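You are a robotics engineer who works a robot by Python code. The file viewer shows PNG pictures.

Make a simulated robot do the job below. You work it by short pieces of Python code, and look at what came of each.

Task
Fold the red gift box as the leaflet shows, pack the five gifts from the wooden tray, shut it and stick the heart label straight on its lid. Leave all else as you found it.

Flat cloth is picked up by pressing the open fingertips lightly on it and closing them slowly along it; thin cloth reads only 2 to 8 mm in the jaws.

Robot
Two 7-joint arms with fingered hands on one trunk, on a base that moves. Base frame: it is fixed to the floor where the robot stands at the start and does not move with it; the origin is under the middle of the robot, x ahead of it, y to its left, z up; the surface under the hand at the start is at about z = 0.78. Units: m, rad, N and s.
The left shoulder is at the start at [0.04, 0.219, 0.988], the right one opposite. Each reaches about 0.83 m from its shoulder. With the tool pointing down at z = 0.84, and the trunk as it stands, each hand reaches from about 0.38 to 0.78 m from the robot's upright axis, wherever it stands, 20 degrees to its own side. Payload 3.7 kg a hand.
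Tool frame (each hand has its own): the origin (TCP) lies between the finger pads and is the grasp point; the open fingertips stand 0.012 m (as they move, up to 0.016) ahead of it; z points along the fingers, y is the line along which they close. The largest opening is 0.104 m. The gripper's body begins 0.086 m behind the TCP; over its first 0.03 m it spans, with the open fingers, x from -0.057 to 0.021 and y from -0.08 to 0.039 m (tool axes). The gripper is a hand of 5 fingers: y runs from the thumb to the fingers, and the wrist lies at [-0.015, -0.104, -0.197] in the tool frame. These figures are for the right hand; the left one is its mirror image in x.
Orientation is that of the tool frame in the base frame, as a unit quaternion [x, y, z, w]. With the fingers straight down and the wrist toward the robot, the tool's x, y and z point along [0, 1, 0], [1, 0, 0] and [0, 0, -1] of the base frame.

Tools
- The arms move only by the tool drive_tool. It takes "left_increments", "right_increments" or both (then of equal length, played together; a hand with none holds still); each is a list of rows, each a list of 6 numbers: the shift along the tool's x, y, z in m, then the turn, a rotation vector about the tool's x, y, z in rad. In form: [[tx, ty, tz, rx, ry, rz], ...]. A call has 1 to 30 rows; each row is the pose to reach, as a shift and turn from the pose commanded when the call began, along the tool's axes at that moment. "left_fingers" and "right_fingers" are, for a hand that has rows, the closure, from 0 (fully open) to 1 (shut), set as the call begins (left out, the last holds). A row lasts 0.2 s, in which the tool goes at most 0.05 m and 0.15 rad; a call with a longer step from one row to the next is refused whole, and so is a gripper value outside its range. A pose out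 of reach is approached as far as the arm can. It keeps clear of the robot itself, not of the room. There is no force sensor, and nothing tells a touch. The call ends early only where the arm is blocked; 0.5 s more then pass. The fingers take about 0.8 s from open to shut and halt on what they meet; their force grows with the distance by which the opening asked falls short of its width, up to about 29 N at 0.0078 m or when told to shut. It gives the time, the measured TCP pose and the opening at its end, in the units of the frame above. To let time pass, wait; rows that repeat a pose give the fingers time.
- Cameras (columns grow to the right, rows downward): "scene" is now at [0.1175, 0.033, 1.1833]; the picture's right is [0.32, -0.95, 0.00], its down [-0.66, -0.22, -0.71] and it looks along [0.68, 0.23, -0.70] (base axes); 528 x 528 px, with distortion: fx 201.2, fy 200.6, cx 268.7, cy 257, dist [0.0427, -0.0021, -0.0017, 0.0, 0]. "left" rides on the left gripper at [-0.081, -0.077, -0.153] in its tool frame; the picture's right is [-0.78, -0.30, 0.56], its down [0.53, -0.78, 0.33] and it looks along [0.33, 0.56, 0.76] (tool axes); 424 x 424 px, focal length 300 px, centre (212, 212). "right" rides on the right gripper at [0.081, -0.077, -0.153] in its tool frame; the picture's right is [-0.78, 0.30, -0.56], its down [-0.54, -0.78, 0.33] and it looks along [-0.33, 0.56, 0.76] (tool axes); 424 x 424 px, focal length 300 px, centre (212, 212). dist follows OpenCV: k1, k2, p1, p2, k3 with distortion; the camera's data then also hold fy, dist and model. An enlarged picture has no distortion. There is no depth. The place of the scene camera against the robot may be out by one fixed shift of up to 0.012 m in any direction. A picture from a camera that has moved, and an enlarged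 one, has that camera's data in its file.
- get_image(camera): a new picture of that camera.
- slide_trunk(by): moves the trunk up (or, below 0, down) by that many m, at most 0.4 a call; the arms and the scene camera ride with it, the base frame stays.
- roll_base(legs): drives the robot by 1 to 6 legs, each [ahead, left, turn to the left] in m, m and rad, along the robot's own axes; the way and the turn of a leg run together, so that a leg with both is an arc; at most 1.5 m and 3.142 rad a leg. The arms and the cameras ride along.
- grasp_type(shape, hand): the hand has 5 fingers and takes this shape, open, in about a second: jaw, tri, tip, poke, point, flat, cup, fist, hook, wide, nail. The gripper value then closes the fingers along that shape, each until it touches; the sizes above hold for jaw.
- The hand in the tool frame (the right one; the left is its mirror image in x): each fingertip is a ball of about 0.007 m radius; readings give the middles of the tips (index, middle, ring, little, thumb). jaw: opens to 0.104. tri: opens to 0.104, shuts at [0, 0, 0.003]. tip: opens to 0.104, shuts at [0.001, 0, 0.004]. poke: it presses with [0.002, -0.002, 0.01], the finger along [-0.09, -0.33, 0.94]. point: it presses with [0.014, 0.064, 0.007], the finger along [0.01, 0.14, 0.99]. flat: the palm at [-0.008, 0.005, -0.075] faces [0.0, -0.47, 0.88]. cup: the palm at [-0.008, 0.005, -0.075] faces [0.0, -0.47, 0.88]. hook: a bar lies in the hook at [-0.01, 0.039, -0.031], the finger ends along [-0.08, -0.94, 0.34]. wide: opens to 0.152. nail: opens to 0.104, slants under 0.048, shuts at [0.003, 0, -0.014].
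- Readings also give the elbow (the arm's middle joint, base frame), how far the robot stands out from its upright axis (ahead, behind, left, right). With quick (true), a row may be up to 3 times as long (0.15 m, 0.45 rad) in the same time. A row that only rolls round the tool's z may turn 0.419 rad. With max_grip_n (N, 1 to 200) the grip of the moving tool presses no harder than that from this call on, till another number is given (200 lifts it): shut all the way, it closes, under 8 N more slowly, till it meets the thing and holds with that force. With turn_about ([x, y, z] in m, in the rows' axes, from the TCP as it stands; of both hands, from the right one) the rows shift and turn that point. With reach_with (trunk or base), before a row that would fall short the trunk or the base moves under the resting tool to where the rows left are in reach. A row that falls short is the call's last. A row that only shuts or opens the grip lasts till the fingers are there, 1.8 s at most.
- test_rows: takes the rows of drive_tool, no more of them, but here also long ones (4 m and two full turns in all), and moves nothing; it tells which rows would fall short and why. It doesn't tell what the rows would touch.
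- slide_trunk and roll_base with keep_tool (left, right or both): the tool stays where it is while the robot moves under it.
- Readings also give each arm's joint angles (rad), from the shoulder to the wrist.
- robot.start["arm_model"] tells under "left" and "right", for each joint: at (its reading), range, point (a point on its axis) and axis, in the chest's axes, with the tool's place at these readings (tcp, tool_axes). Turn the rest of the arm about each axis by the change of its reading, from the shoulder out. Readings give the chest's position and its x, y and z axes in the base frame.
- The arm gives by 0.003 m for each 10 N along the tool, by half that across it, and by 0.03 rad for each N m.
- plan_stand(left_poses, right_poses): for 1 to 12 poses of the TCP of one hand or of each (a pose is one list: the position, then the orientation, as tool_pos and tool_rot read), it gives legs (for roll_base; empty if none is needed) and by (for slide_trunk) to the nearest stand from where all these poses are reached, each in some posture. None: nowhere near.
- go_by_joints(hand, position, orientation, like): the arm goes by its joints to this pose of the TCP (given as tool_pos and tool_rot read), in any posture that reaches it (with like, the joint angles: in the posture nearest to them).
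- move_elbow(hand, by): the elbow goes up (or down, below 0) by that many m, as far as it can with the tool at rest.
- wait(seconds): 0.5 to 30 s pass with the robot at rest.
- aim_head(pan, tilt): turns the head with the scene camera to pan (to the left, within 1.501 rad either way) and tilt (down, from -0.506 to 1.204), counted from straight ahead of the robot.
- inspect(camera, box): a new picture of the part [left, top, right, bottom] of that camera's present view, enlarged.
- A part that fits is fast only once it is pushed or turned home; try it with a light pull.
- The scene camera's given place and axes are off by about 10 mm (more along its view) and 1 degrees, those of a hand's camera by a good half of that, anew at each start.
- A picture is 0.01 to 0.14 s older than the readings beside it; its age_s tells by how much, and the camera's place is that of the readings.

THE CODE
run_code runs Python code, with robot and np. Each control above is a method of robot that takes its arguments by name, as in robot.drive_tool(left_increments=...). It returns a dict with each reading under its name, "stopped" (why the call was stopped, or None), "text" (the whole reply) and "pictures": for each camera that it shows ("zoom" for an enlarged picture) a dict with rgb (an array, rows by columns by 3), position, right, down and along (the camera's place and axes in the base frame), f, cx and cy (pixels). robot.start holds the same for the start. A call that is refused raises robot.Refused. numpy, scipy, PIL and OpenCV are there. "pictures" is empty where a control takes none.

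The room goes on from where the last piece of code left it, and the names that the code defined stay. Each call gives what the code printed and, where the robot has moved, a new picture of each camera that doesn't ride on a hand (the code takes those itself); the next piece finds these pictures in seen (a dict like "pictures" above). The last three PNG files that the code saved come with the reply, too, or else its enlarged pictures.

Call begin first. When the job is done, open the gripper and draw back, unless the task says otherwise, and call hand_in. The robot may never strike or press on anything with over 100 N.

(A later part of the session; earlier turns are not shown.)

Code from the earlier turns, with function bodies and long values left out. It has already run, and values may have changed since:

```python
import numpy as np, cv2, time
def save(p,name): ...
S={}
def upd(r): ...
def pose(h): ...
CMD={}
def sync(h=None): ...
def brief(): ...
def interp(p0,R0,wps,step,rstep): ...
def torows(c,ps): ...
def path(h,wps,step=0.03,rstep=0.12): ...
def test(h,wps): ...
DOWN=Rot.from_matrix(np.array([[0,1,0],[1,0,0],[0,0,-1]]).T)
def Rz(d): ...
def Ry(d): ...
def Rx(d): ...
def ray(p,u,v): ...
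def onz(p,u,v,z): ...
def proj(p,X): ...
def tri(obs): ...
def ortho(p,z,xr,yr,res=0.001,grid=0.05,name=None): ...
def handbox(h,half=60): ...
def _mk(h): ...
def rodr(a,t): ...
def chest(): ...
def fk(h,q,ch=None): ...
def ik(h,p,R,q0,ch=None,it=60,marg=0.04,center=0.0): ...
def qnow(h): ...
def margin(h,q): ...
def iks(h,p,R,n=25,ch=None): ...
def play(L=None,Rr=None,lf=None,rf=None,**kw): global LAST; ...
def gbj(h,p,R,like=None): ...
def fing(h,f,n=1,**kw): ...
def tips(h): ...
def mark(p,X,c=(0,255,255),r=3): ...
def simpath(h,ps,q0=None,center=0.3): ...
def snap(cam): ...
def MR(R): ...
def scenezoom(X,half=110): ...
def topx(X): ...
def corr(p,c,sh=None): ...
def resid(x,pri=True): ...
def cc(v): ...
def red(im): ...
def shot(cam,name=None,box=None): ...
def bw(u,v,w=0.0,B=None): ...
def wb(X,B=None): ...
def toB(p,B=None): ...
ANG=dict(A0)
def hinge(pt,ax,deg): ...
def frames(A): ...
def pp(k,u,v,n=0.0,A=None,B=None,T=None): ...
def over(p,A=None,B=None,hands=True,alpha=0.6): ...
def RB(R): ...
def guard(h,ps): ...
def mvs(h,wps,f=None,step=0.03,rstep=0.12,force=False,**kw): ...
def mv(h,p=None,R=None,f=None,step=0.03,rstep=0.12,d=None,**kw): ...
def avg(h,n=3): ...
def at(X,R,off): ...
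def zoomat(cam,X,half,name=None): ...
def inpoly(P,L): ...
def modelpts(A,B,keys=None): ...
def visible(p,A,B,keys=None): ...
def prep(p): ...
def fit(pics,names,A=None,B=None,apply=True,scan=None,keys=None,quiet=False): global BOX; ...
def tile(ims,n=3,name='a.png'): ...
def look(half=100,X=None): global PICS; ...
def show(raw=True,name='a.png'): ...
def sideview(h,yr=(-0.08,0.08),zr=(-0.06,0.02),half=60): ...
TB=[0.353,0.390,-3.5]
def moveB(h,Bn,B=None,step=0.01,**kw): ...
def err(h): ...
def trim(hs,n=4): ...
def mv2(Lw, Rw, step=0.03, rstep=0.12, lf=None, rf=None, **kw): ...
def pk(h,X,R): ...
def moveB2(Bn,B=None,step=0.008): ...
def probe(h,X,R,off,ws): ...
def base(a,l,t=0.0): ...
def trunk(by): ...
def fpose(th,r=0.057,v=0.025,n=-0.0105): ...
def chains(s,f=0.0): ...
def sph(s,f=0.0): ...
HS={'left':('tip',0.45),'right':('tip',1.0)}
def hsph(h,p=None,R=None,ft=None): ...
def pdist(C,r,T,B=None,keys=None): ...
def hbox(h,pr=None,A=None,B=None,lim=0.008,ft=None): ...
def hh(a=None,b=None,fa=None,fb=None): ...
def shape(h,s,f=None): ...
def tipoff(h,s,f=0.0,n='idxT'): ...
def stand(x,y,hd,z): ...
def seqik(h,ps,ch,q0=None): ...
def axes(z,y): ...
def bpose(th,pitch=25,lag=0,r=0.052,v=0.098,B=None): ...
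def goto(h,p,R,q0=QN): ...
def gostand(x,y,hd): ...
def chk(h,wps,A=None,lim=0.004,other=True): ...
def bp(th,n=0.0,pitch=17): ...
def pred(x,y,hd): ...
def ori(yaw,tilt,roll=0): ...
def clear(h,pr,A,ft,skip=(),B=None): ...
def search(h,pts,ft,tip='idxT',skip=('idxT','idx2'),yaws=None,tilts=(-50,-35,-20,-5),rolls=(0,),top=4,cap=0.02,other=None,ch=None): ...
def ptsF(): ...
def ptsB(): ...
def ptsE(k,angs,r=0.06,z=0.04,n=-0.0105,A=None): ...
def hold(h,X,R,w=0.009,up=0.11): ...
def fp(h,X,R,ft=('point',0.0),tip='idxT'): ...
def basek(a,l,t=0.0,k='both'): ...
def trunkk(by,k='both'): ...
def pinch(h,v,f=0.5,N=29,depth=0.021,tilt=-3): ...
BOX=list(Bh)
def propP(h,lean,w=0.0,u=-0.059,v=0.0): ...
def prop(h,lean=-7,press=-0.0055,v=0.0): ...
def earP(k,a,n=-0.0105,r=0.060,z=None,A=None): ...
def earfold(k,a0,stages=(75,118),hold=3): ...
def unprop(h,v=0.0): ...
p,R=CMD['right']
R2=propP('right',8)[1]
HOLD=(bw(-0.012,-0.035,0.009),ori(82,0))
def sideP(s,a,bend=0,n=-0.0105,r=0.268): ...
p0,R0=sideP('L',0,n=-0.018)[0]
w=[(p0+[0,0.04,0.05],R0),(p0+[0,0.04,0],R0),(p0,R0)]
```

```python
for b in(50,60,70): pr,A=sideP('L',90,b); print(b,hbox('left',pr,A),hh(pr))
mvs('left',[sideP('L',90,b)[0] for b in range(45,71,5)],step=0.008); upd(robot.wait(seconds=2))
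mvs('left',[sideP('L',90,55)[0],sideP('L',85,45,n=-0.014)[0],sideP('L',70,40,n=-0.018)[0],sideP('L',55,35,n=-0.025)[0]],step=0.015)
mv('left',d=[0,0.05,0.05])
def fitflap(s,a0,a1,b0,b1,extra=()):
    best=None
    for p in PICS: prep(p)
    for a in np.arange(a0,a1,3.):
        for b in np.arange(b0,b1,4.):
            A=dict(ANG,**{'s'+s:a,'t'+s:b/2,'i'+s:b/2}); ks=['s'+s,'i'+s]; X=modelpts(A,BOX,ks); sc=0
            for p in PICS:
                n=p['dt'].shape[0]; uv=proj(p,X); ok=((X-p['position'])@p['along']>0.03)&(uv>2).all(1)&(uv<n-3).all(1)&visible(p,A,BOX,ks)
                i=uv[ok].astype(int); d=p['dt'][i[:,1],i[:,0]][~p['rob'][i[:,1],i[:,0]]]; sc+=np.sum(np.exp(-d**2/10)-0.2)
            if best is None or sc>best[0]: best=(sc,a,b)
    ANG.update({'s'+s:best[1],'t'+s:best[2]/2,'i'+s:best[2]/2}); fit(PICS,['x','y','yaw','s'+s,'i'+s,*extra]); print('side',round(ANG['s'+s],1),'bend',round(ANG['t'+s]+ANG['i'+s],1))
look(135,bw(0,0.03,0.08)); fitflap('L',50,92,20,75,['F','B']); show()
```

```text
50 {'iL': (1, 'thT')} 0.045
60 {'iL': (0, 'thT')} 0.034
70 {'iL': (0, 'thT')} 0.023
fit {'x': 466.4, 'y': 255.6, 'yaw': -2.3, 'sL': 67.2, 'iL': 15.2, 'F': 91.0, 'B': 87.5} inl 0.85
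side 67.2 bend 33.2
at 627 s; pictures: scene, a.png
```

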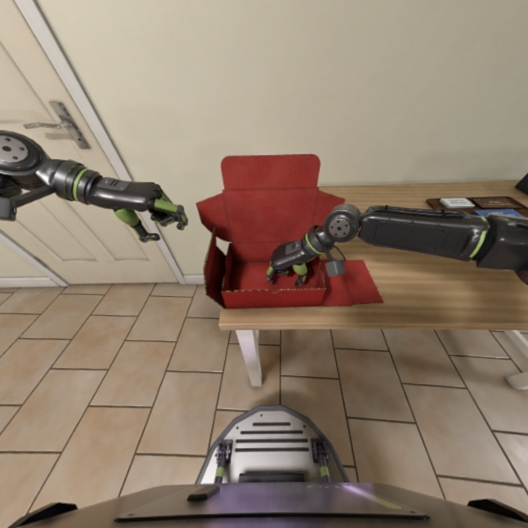

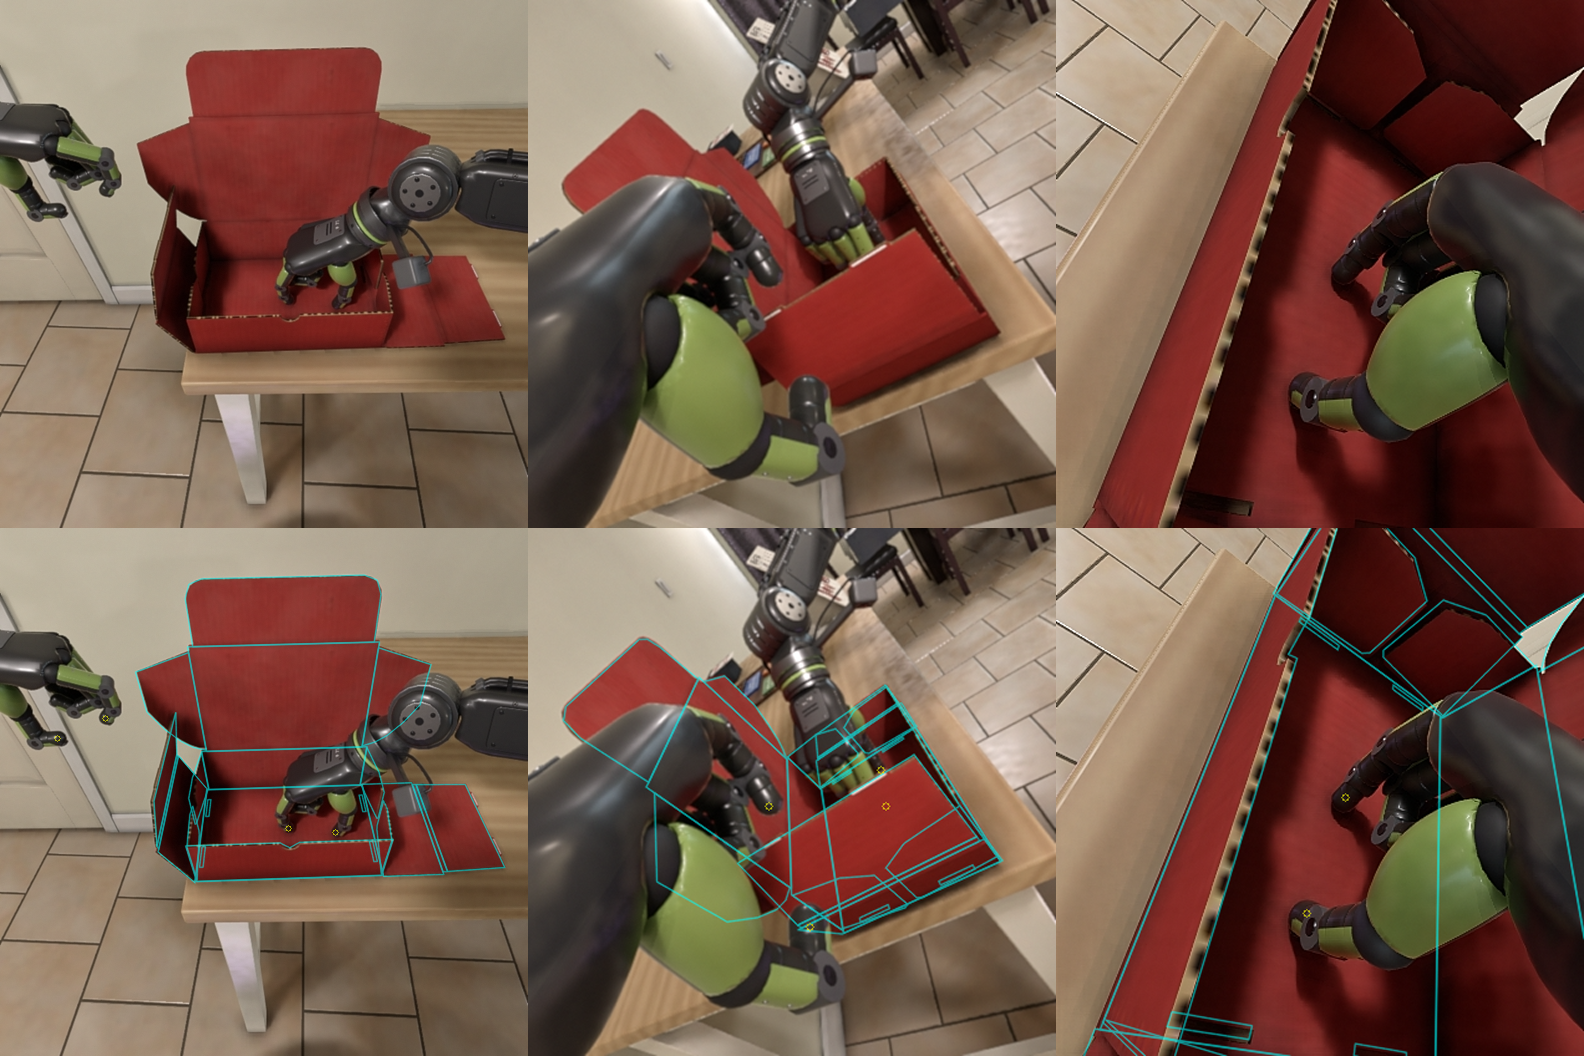

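```python
mv('right',d=[0,0,0.02],step=0.015); fing('right',0.6,2); HS['right']=('tip',0.6)
HOLD=(bw(-0.012,-0.055,0.009),ori(82,0)); print(hbox('right',HOLD,lim=0.015))
mv('right',HOLD[0]+[0,0,0.02]); mv('right',HOLD[0],step=0.008); print(err('right'))
shape('left','jaw',0.0)
def rollP(s,a,b,n=-0.0105,r=0.058,vth=0.1305):
    h='left' if s=='L' else 'right'; sg=1 if s=='L' else -1; A=dict(ANG,**{'s'+s:a,'t'+s:b/2,'i'+s:b/2})
    X=pp('i'+s,0.002,sg*(0.2035+r),n,A); Xb=wb(X)
    tilt=np.interp(a+b,[100,150,180,210,240,265],[-42,-32,-18,-14,-8,0]); 
    gap=(vth-sg*Xb[1])/np.cos(np.radians(tilt)); f=float(np.clip((0.119-gap)/0.104,0,1)); f=round(f*np.clip((b-70)/25,0,1),2)
    return fp(h,X,ori(-90*sg,tilt),('jaw',f),'midT'),f,A
for a,b in[(67,33),(80,35),(90,45),(90,60),(90,75),(90,90),(90,105),(90,120),(90,135),(90,150),(90,165),(90,175)]:
    pr,f,A=rollP('L',a,b); print(a,b,f,wb(pr[0]),hbox('left',pr,A,ft=('jaw',f)),hh(pr,fa=('jaw',f)))
p0,R0=rollP('L',67,33,n=-0.02)[0]; w=[(p0+[0,0.04,0.03],R0),(p0,R0)]; chk('left',w); print(simpath('left',path('left',w+[rollP('L',90,b)[0] for b in range(40,180,10)])))
```

```text
{'base': (-4, 'idxT'), 'table': (-2, 'idxT')}
[1.  1.9 6.2]
67 33 0.0 [-0.009   0.1978  0.1025] {'iL': (0, 'midT')} 0.165
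80 35 0.0 [-0.009   0.166   0.1081] {'iL': (0, 'midT')} 0.134
90 45 0.0 [-0.009   0.1347  0.1037] {'iL': (0, 'midT')} 0.1
90 60 0.0 [-0.009   0.1242  0.0957] {'iL': (0, 'midT')} 0.085
90 75 0.09 [-0.009   0.114   0.0909] {'iL': (0, 'midT')} 0.073
90 90 0.33 [-0.009   0.0988  0.0859] {'iL': (0, 'midT')} 0.065
90 105 0.4 [-0.009   0.0943  0.0724] {'eFL': (-1, 'thT'), 'sL': (1, 'thT'), 'tL': (7, 'th2'), 'iL': (0, 'midT')} 0.061
90 120 0.44 [-0.009   0.0953  0.0585] {'eFL': (-1, 'thT'), 'eBL': (8, 'th2'), 'sL': (1, 'thT'), 'iL': (1, 'midT')} 0.063
90 135 0.51 [-0.009   0.0987  0.0467] {'eFL': (-1, 'thT'), 'eBL': (8, 'th2'), 'sL': (1, 'thT'), 'iL': (1, 'midT')} 0.066
90 150 0.62 [-0.009   0.1032  0.0371] {'eFL': (-2, 'thT'), 'eBL': (7, 'th2'), 'sL': (0, 'thT'), 'iL': (0, 'midT')} 0.072
90 165 0.74 [-0.009   0.1096  0.0306] {'eFL': (-1, 'thT'), 'eBL': (7, 'th2'), 'sL': (1, 'thT'), 'iL': (1, 'midT')} 0.079
90 175 0.84 [-0.009   0.1138  0.0277] {'eFL': (-2, 'thT'), 'eBL': (7, 'th2'), 'sL': (0, 'thT'), 'iL': (1, 'midT')} 0.084
left near {} hh 0.175 ik (True, 0.43)
(True, 0.38, array([ 1.0841,  0.7244, -0.9866,  1.7469,  1.664 , -1.3291, -0.6707]))
at 633 s; pictures: scene
```

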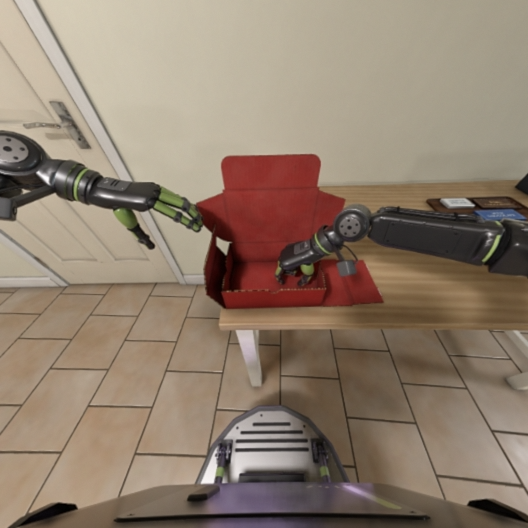

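```python
mvs('left',w); trim('left',2)
def rollto(s,seq):
    h='left' if s=='L' else 'right'
    for a,b in seq:
        pr,f,A=rollP(s,a,b); mvs(h,[pr],f=f,step=0.008); HS[h]=('jaw',f); ANG.update(A)
rollto('L',[(67,33),(80,35),(90,45),(90,60),(90,75),(90,83),(90,90),(90,100),(90,112)])
look(110,bw(0,0.06,0.06)); brief(); print(wb(tips('left'))); show()
```

```text
t=647.3 
 left: p=[0.4613 0.3489 0.8474] z=[-0.01 -0.26 -0.97] y=[-0.03 -0.96  0.26] err=[ 0.1 -1.2  1.8]mm 0.5deg w=0.0625 el=[0.2904, 0.717, 0.9665]
 right: p=[0.4525 0.2001 0.7946] z=[ 0.  0. -1.] y=[0.18 0.98 0.  ] err=[ 0.3 -1.   5.9]mm 0.3deg w=0.0419 el=[0.2739, -0.1394, 1.0323]
[[-0.0148  0.0554  0.0737]
 [ 0.0029  0.0559  0.0739]
 [ 0.0185  0.0571  0.0775]
 [ 0.0345  0.0588  0.0892]
 [-0.0092  0.1301  0.0544]]
at 647 s; pictures: scene, a.png
```

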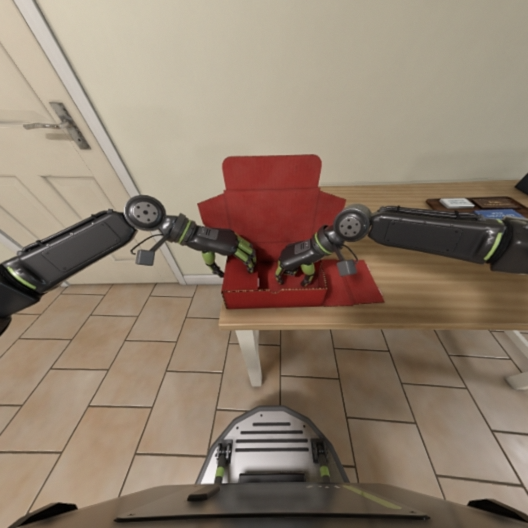

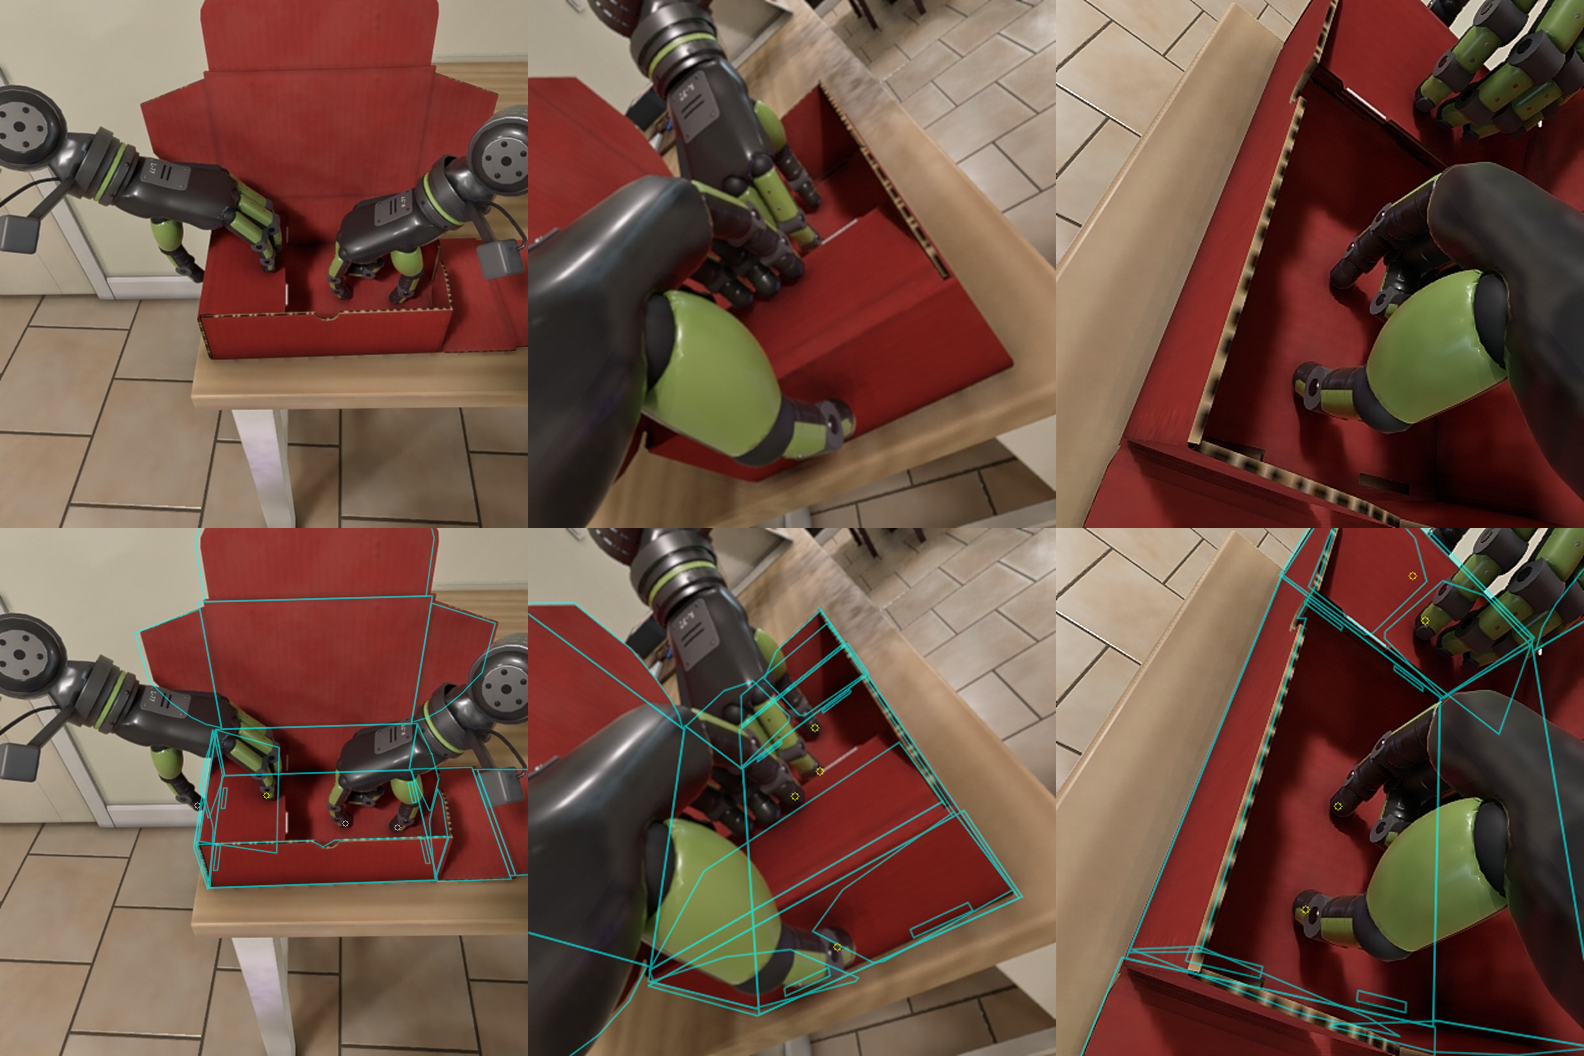

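```python
ANG['B']=90
rollto('L',[(90,122),(90,132),(90,142),(90,152),(90,160)])
look(110,bw(0,0.06,0.06)); fit(PICS,['x','y','yaw','B','F']); brief(); print(wb(tips('left'))); show()
```

```text
fit {'x': 466.3, 'y': 250.8, 'yaw': -1.9, 'B': 87.3, 'F': 91.2} inl 0.76
t=651.3 
 left: p=[0.4629 0.3638 0.8149] z=[-0.   -0.08 -1.  ] y=[-0.03 -1.    0.08] err=[1.2 0.7 2.7]mm 0.3deg w=0.03 el=[0.3022, 0.7112, 0.9701]
 right: p=[0.4544 0.2032 0.7953] z=[ 0.  0. -1.] y=[0.18 0.98 0.  ] err=[2.2 2.1 6.6]mm 0.3deg w=0.0427 el=[0.2764, -0.1351, 1.0315]
[[-0.0129  0.0914  0.033 ]
 [ 0.0035  0.0905  0.0337]
 [ 0.02    0.0898  0.0383]
 [ 0.0354  0.0923  0.0498]
 [-0.0076  0.1295  0.0322]]
at 651 s; pictures: scene, a.png
```

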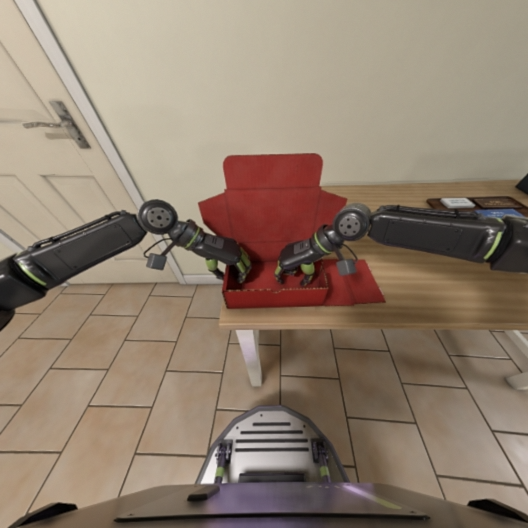

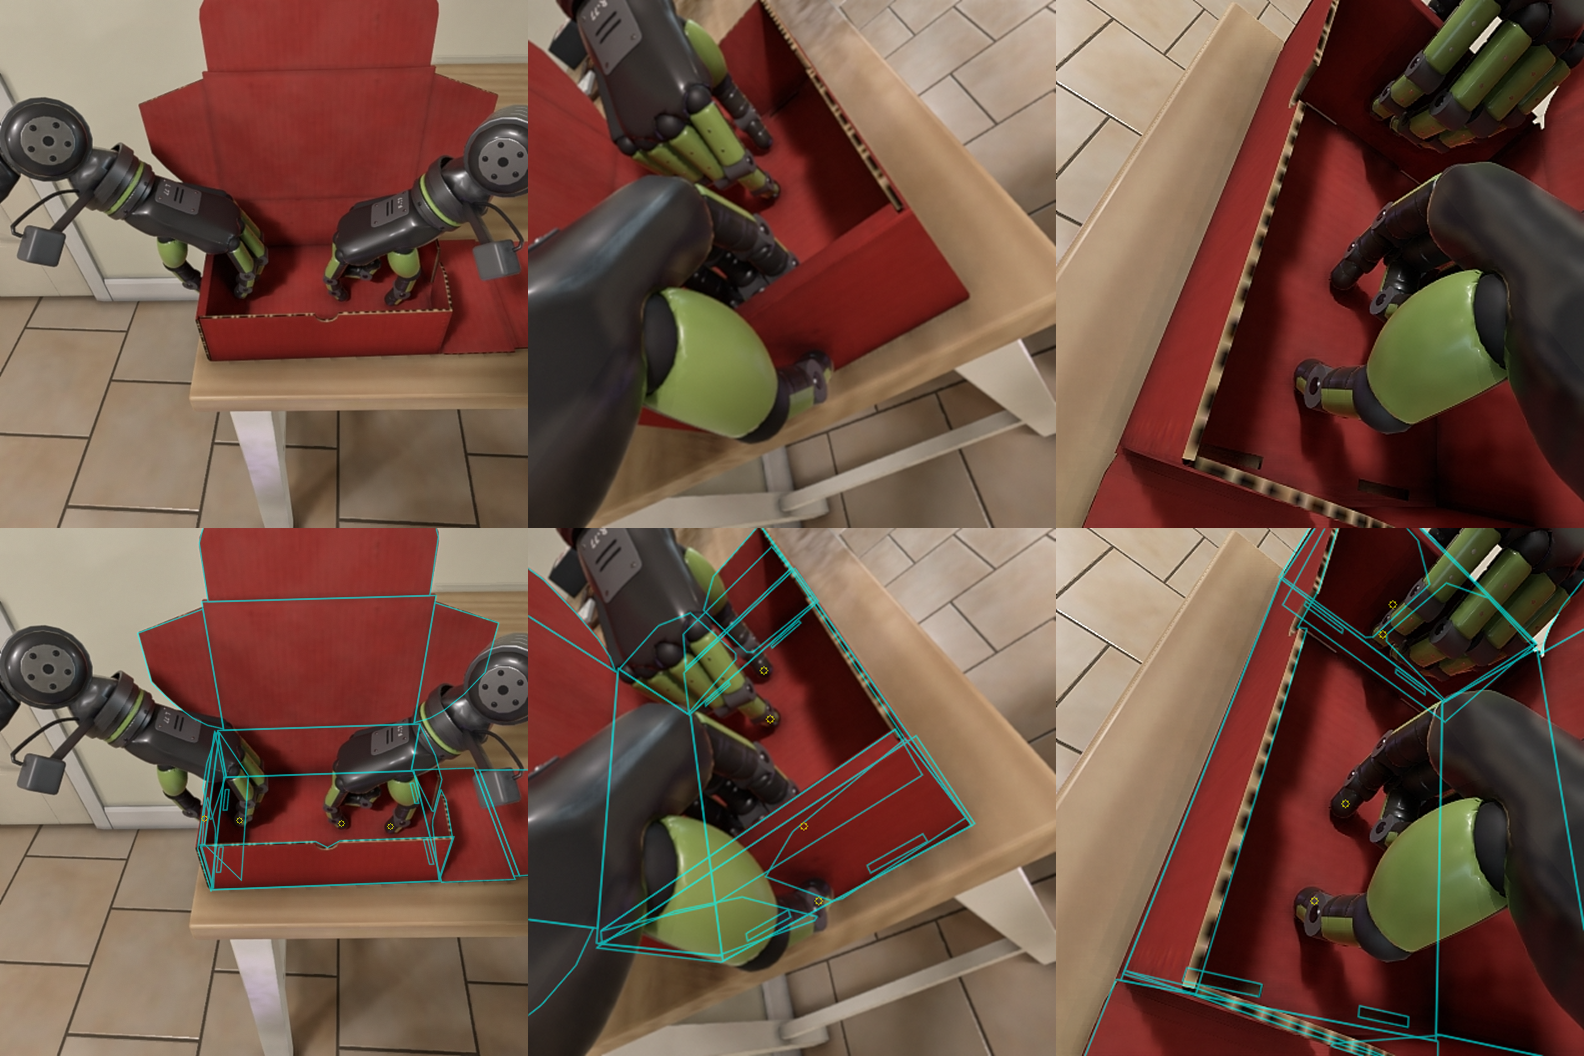

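```python
mv('right',d=[0,0,0.012],step=0.008)
RP=ori(-90,0)
mv('left',bw(-0.008,0.1135,0.028),RP,f=0.8,step=0.005); print(S['left_grip_width'],err('left'))
mv('left',bw(-0.008,0.117,0.025),RP,f=0.88,step=0.005); print(S['left_grip_width'],err('left'))
fing('left',1.0,3,max_grip_n=29); print(S['left_grip_width'],err('left'),wb(tips('left')))
ANG.update(sL=90,tL=90,iL=90)
look(110,bw(0,0.06,0.06)); z=zoomat('right',bw(0,0.11,0.01),70); tile([p['rgb'] for p in PICS]+[z['rgb']],2)
```

```text
0.0248 [ 1.8 -0.8  3.6]
0.0229 [ 2.1 -5.9  6.6]
0.0229 [ 1.6 -2.5  6.5] [[-0.0129  0.0952  0.029 ]
 [ 0.0059  0.0944  0.0289]
 [ 0.0213  0.0955  0.032 ]
 [ 0.0365  0.0967  0.0433]
 [-0.0066  0.1272  0.0295]]
at 655 s; pictures: scene, a.png
```

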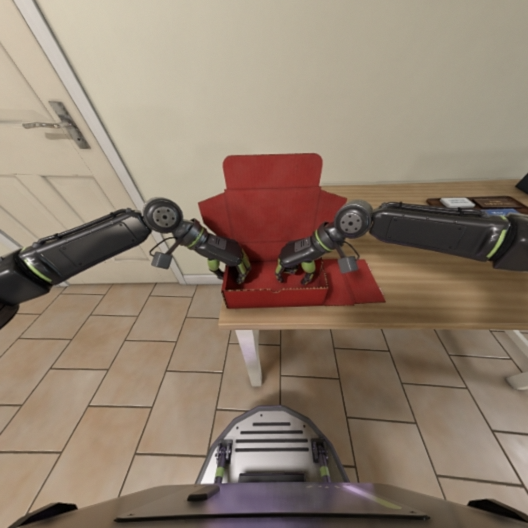

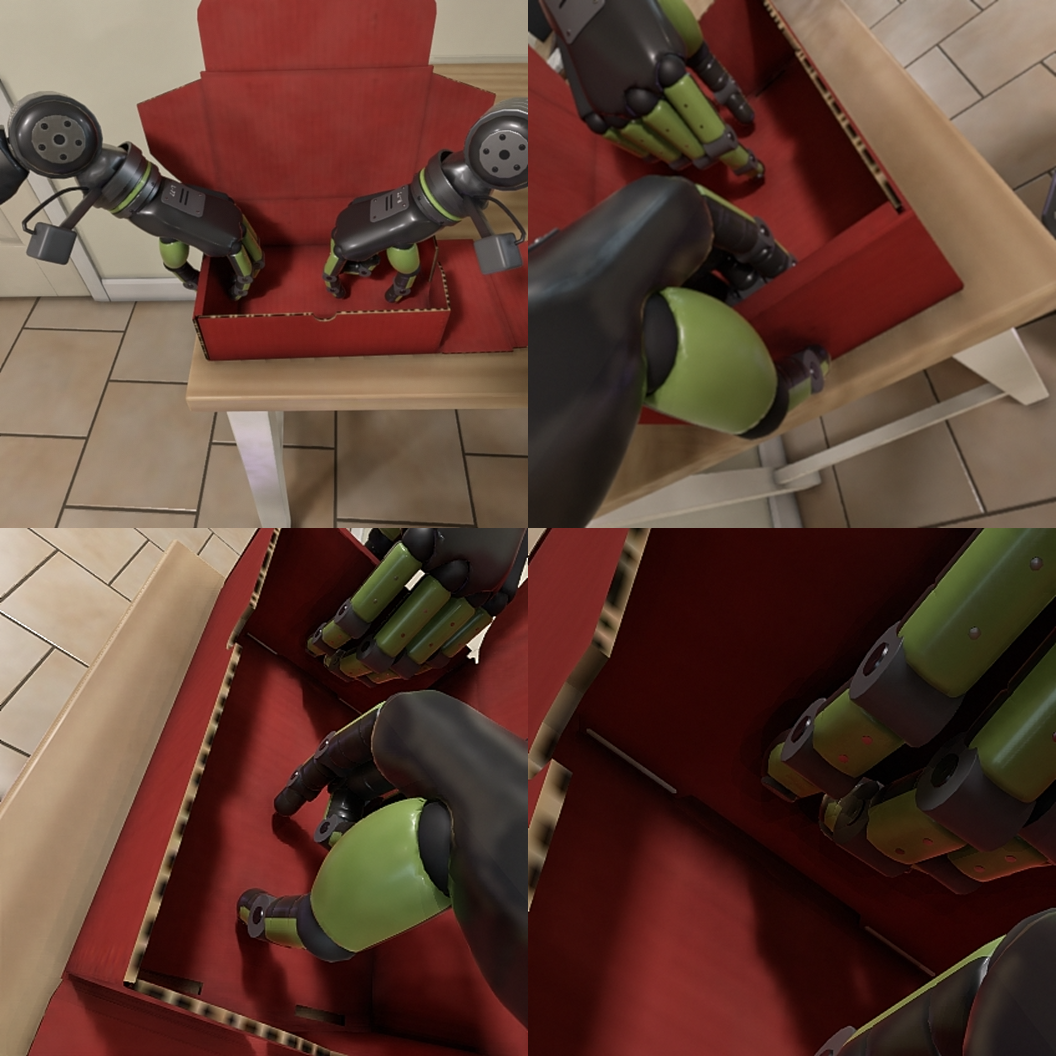

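```python
for i in range(3):
    mv('left',d=[0,-0.001,0.0035],f=1.0,step=0.003); fing('left',1.0,2); print(S['left_grip_width'],err('left'),wb(tips('left'))[[1,4]].ravel())
look(110,bw(0,0.06,0.06)); z=zoomat('right',bw(0,0.11,0.01),70); tile([p['rgb'] for p in PICS]+[z['rgb']],2)
```

```text
0.0126 [ 1.2 -1.   2.2] [ 0.0041  0.1021  0.0291 -0.0072  0.1203  0.0301]
0.0109 [ 1.2 -1.8  0.1] [ 0.0041  0.1003  0.0305 -0.0077  0.1197  0.0306]
0.0102 [ 1.7 -2.3  0.7] [ 0.0048  0.0998  0.0335 -0.0073  0.1191  0.0355]
at 662 s; pictures: scene, a.png
```

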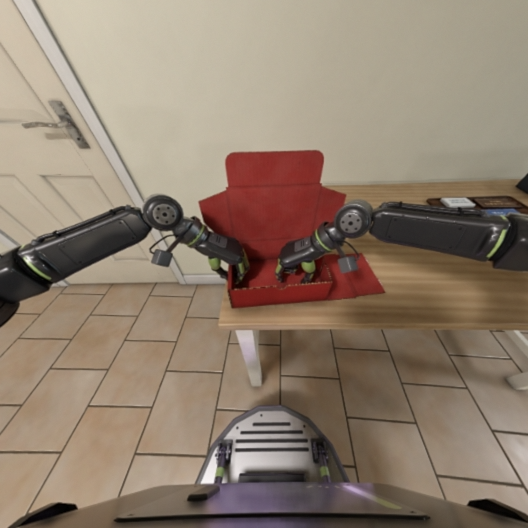

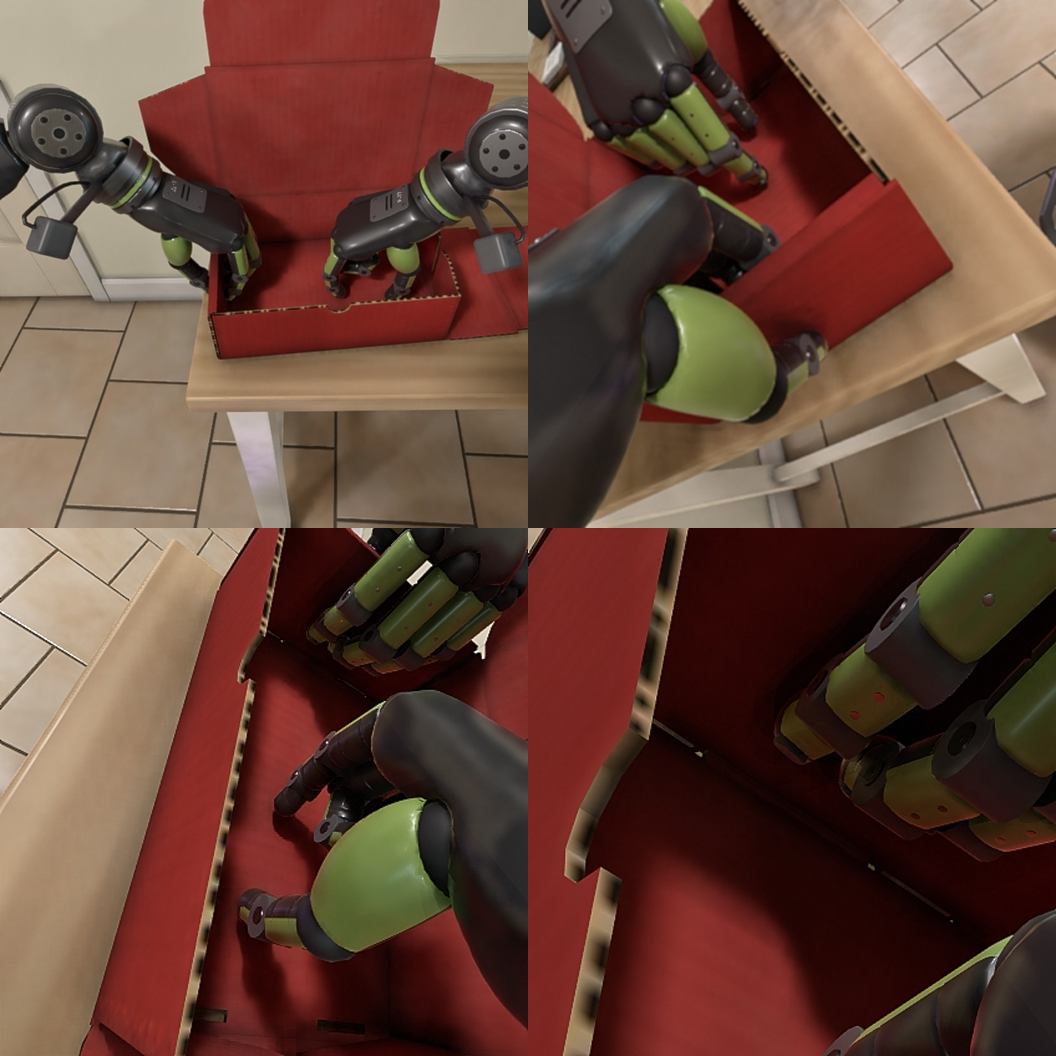

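```python
mv('left',d=[0,0,-0.006],f=1.0,step=0.003); fing('left',1.0,3); print(S['left_grip_width'],err('left'))
fing('left',0.72,2); HS['left']=('jaw',0.72); mv('left',d=[0,0,0.10],step=0.02); mv('left',[0.42,0.50,0.97],ori(-70,-10))
look(110,bw(0,0.06,0.06)); fit(PICS,['x','y','yaw'],scan={'yaw':np.arange(-4,6,1.)}); fit(PICS,['x','y','yaw','F','B','lid']); z=zoomat('right',bw(0,0.11,0.01),70); tile([over(p) for p in PICS]+[z['rgb']],2)
```

```text
0.0096 [ 0.7 -1.1  2.6]
fit {'x': 473.0, 'y': 243.9, 'yaw': 1.8} inl 0.86
fit {'x': 473.0, 'y': 243.8, 'yaw': 1.8, 'F': 91.8, 'B': 87.3, 'lid': -0.2} inl 0.85
at 668 s; pictures: scene, a.png
```

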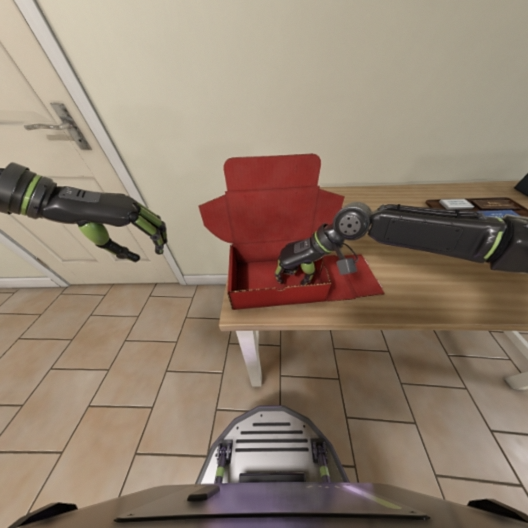

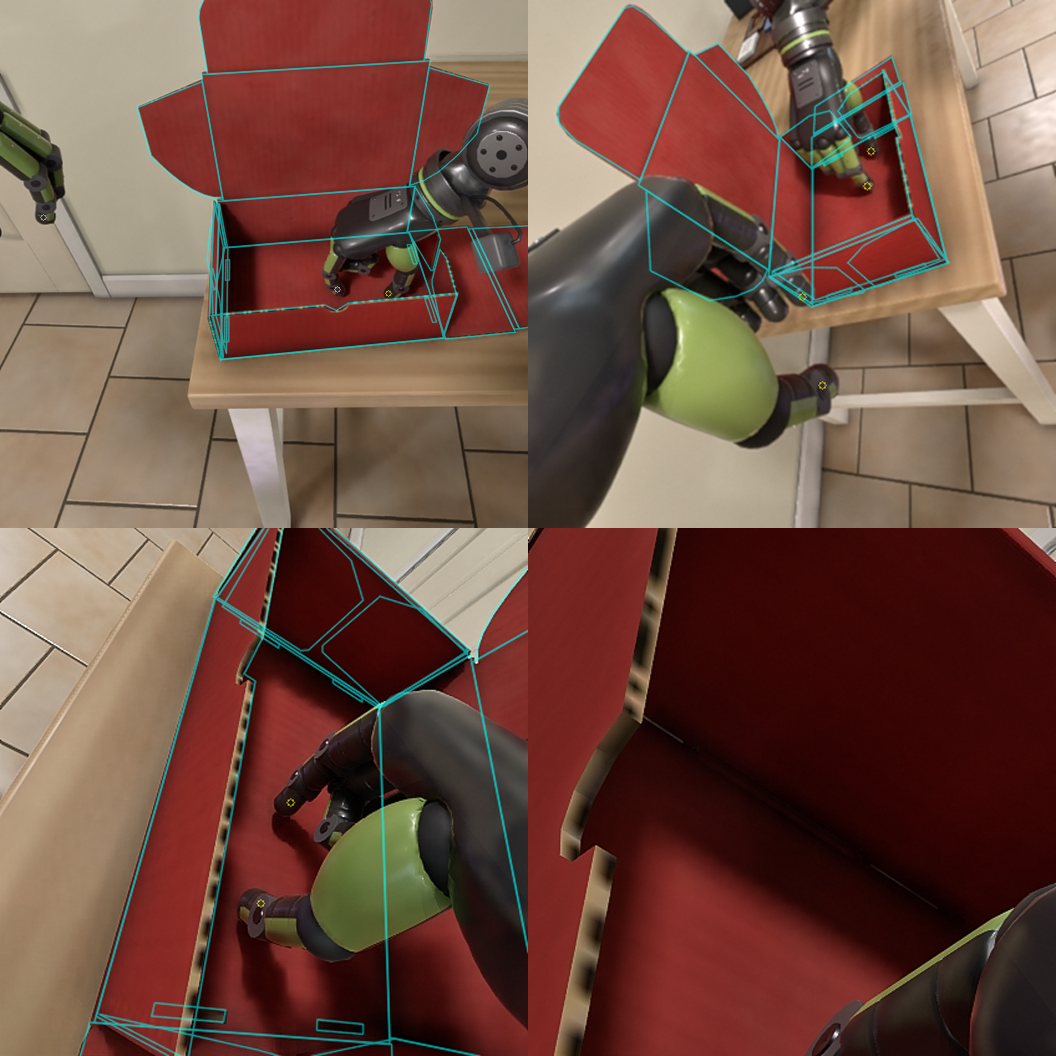

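```python
ANG.update(eFL=90,eBL=90)
mv('right',d=[0,0,0.10],step=0.02); w=[([0.34,-0.02,0.97],Rz(55)*Ry(-15)*DOWN)]; chk('right',w); mvs('right',w)
def pinchside(s,N=20,z=0.052):
    h='left' if s=='L' else 'right'; sg=1 if s=='L' else -1; R=ori(-90*sg,0); G=bw(-0.012,sg*0.117,z)
    if S[h+'_shape']!='jaw' or HS[h]!=('jaw',0.6): shape(h,'jaw',0.6)
    w=[(G+[0,0,0.075],R)]; bad=chk(h,w+[(G,R)]); assert not bad,bad
    mvs(h,w); trim(h,2); mv(h,G,step=0.015); fing(h,1.0,3,max_grip_n=N); HS[h]=('jaw',1.0); print('pinch',err(h),S[h+'_grip_width'])
def letgo(h,f=0.6,up=0.07): fing(h,f,2,max_grip_n=200); HS[h]=('jaw',f); mv(h,d=[0,0,up],step=0.02)
def refit(extra=('F','B','lid'),half=135,dy=6):
    look(half,bw(0,0,0.08)); fit(PICS,['x','y','yaw'],scan={'yaw':BOX[2]+np.arange(-dy,dy+.1,1.5)},quiet=True); fit(PICS,['x','y','yaw',*extra])
pinchside('L'); refit()
Bh=[0.430,0.235,-13.0]; moveB('left',Bh,step=0.008); BOX=list(Bh); refit(); show(False)
```

```text
right near {} hh 0.235 ik (True, 0.38)
left near {} hh 0.321 ik (True, 0.54)
pinch [ 1.  -0.9  0.7] 0.0058
fit {'x': 472.5, 'y': 246.6, 'yaw': 2.0, 'F': 92.1, 'B': 88.0, 'lid': -1.3} inl 0.89
fit {'x': 455.2, 'y': 232.3, 'yaw': 0.5, 'F': 91.8, 'B': 88.0, 'lid': -1.6} inl 0.84
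at 682 s; pictures: scene, a.png
```

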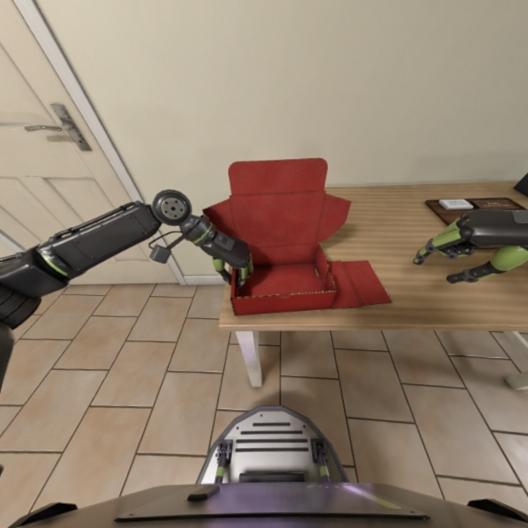

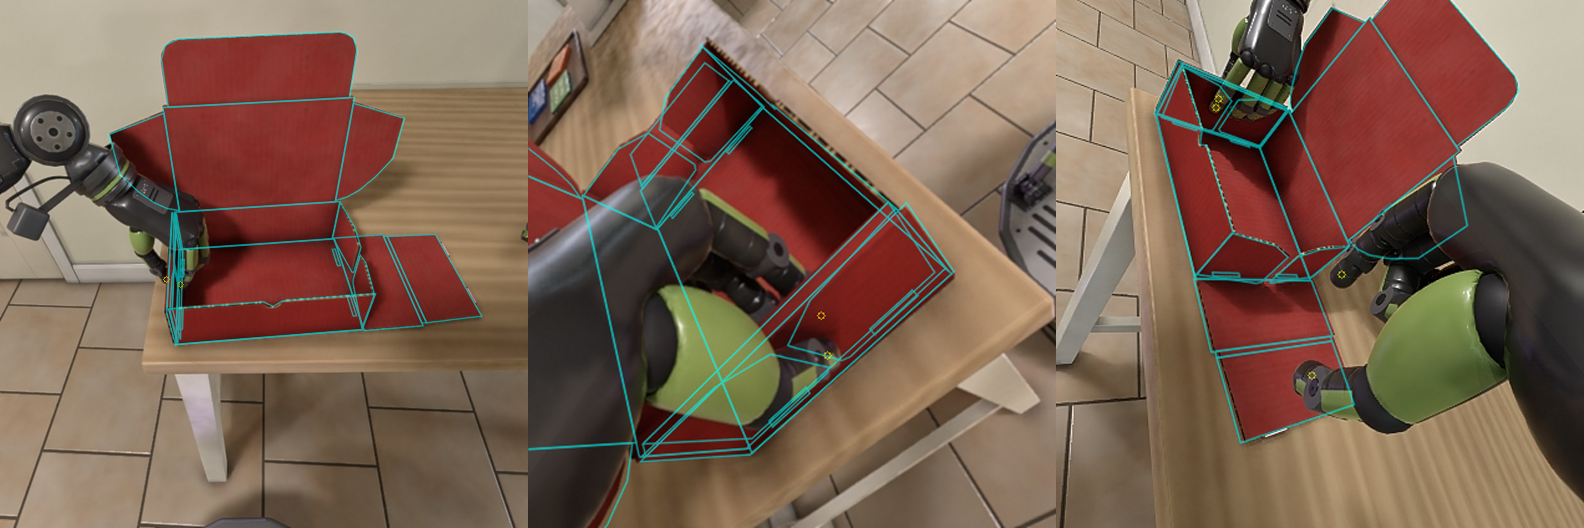

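```python
shape('right','poke'); RR=Rz(30)*Ry(-10)*DOWN
w=[pk('right',bw(0.092,-0.235,0.06),RR),pk('right',bw(0.092,-0.235,0.02),RR)]; bad=chk('right',w); assert not bad
mvs('right',w); trim('right',2); mvs('right',[pk('right',bw(0.092,-0.235,0.007),RR)],step=0.008); print(err('right'))
c=pose('left')[0].copy(); X0=bw(0.080,-0.235,0.007)
w=[pk('right',X0,RR)]+[pk('right',np.r_[(c+Rz(-a).apply(X0-c))[:2],X0[2]],RR) for a in np.linspace(0,13.5,8)]
mvs('right',w,step=0.008)
BOX=list(Bh); refit(); brief(); show(False)
print('flap corner vs table edge',wb(pp('iR',-0.073,-0.279),TB),wb(pp('iR',-0.043,-0.27),TB))
```

```text
right near {} hh 0.265 ik (True, 0.4)
[ 0.2 -0.8  0.6]
fit {'x': 430.9, 'y': 233.4, 'yaw': -12.6, 'F': 92.5, 'B': 86.4, 'lid': 0.6} inl 0.83
t=693.2 
 left: p=[0.4454 0.3476 0.8321] z=[-0. -0. -1.] y=[-0.22 -0.97  0.  ] err=[ 0.7 -1.3  0.4]mm 0.4deg w=0.0019 el=[0.3185, 0.688, 0.9859]
 right: p=[ 0.4549 -0.017   0.7899] z=[ 0.15  0.09 -0.98] y=[0.85 0.49 0.18] err=[ 1.1 -1.3  0.2]mm 0.5deg w=0.0001 el=[0.0945, -0.2435, 1.0306]
flap corner vs table edge [-0.0291 -0.4155  0.0028] [ 0.002  -0.4113  0.0028]
at 693 s; pictures: scene, a.png
```

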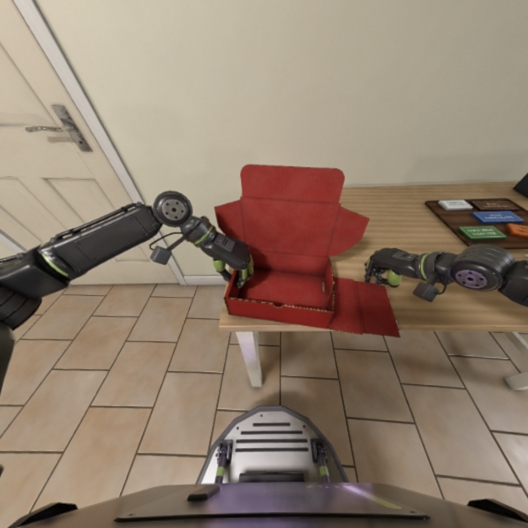

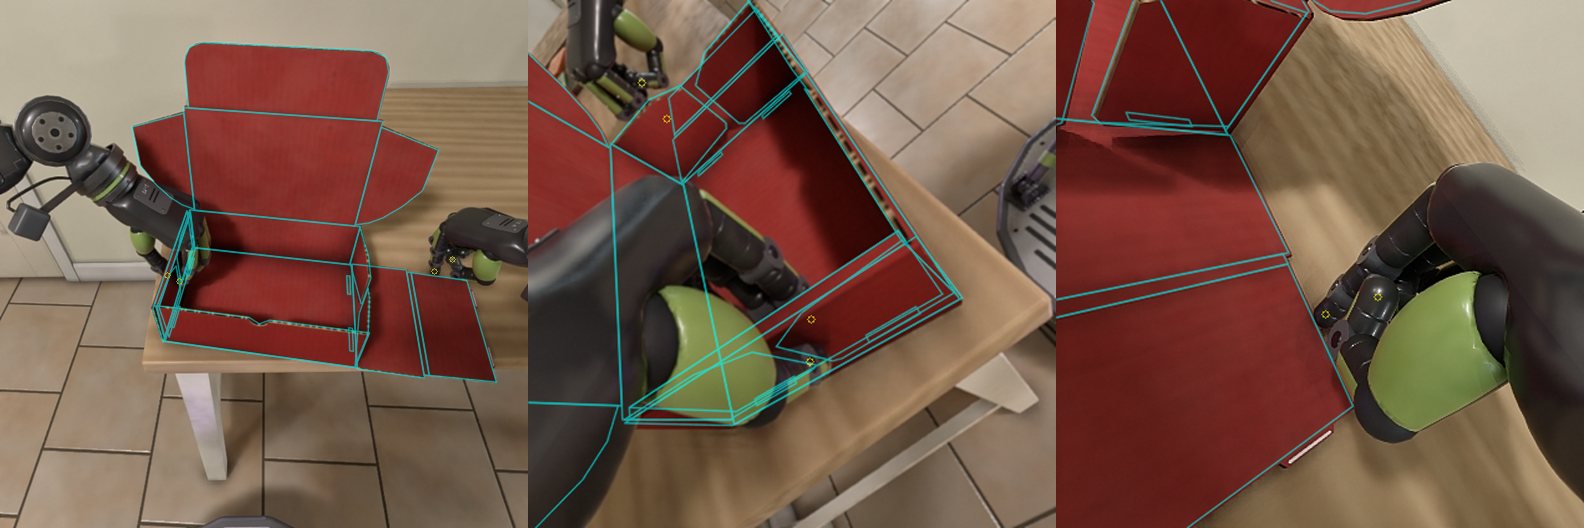

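```python
X0=CMD['right'][0]; c=pose('left')[0].copy()
mv('right',np.r_[(c+Rz(-2.0).apply(X0-c))[:2],X0[2]],step=0.005); BOX[2]-=2; BOX[0]-=0.004
mv('right',d=[0.008,0,0.05]); mv('right',[0.36,-0.08,0.96],Rz(60)*Ry(-20)*DOWN)
letgo('left'); mv('left',[0.40,0.42,0.97],ori(-70,-5))
gostand(-0.03,0.31,-13)
shape('left','tip',0.5); shape('right','nail',0.56)
refit(('F','B','lid','eFR','eBR'))
print('flap corner vs table edge',wb(pp('iR',-0.073,-0.279),TB))
im=ortho(toB(PICS[0],TB),0.0,(-0.08,0.22),(-0.55,0.05),res=0.0005,grid=0.02,name='b.png')
HOLD=(bw(-0.012,0.035,0.009),ori(-80,0)); print(hbox('left',HOLD,lim=0.015),seqik('left',[HOLD],None)); show(False)
```

```text
base None [-0.0274, 0.309, -0.229]
fit {'x': 442.4, 'y': 231.9, 'yaw': -7.2, 'F': 93.2, 'B': 82.5, 'lid': 6.4, 'eFR': 82.7, 'eBR': 81.1} inl 0.9
flap corner vs table edge [ 0.0083 -0.4261  0.0028]
{'base': (-4, 'idxT'), 'table': (-1, 'idxT')} (0.7151144946271235, [(array([ 1.1558,  0.689 , -1.1851,  1.7982,  1.464 , -1.1235, -0.2959]), array([0.3355, 0.6418, 0.9407]))])
at 708 s; pictures: scene, b.png, a.png
```

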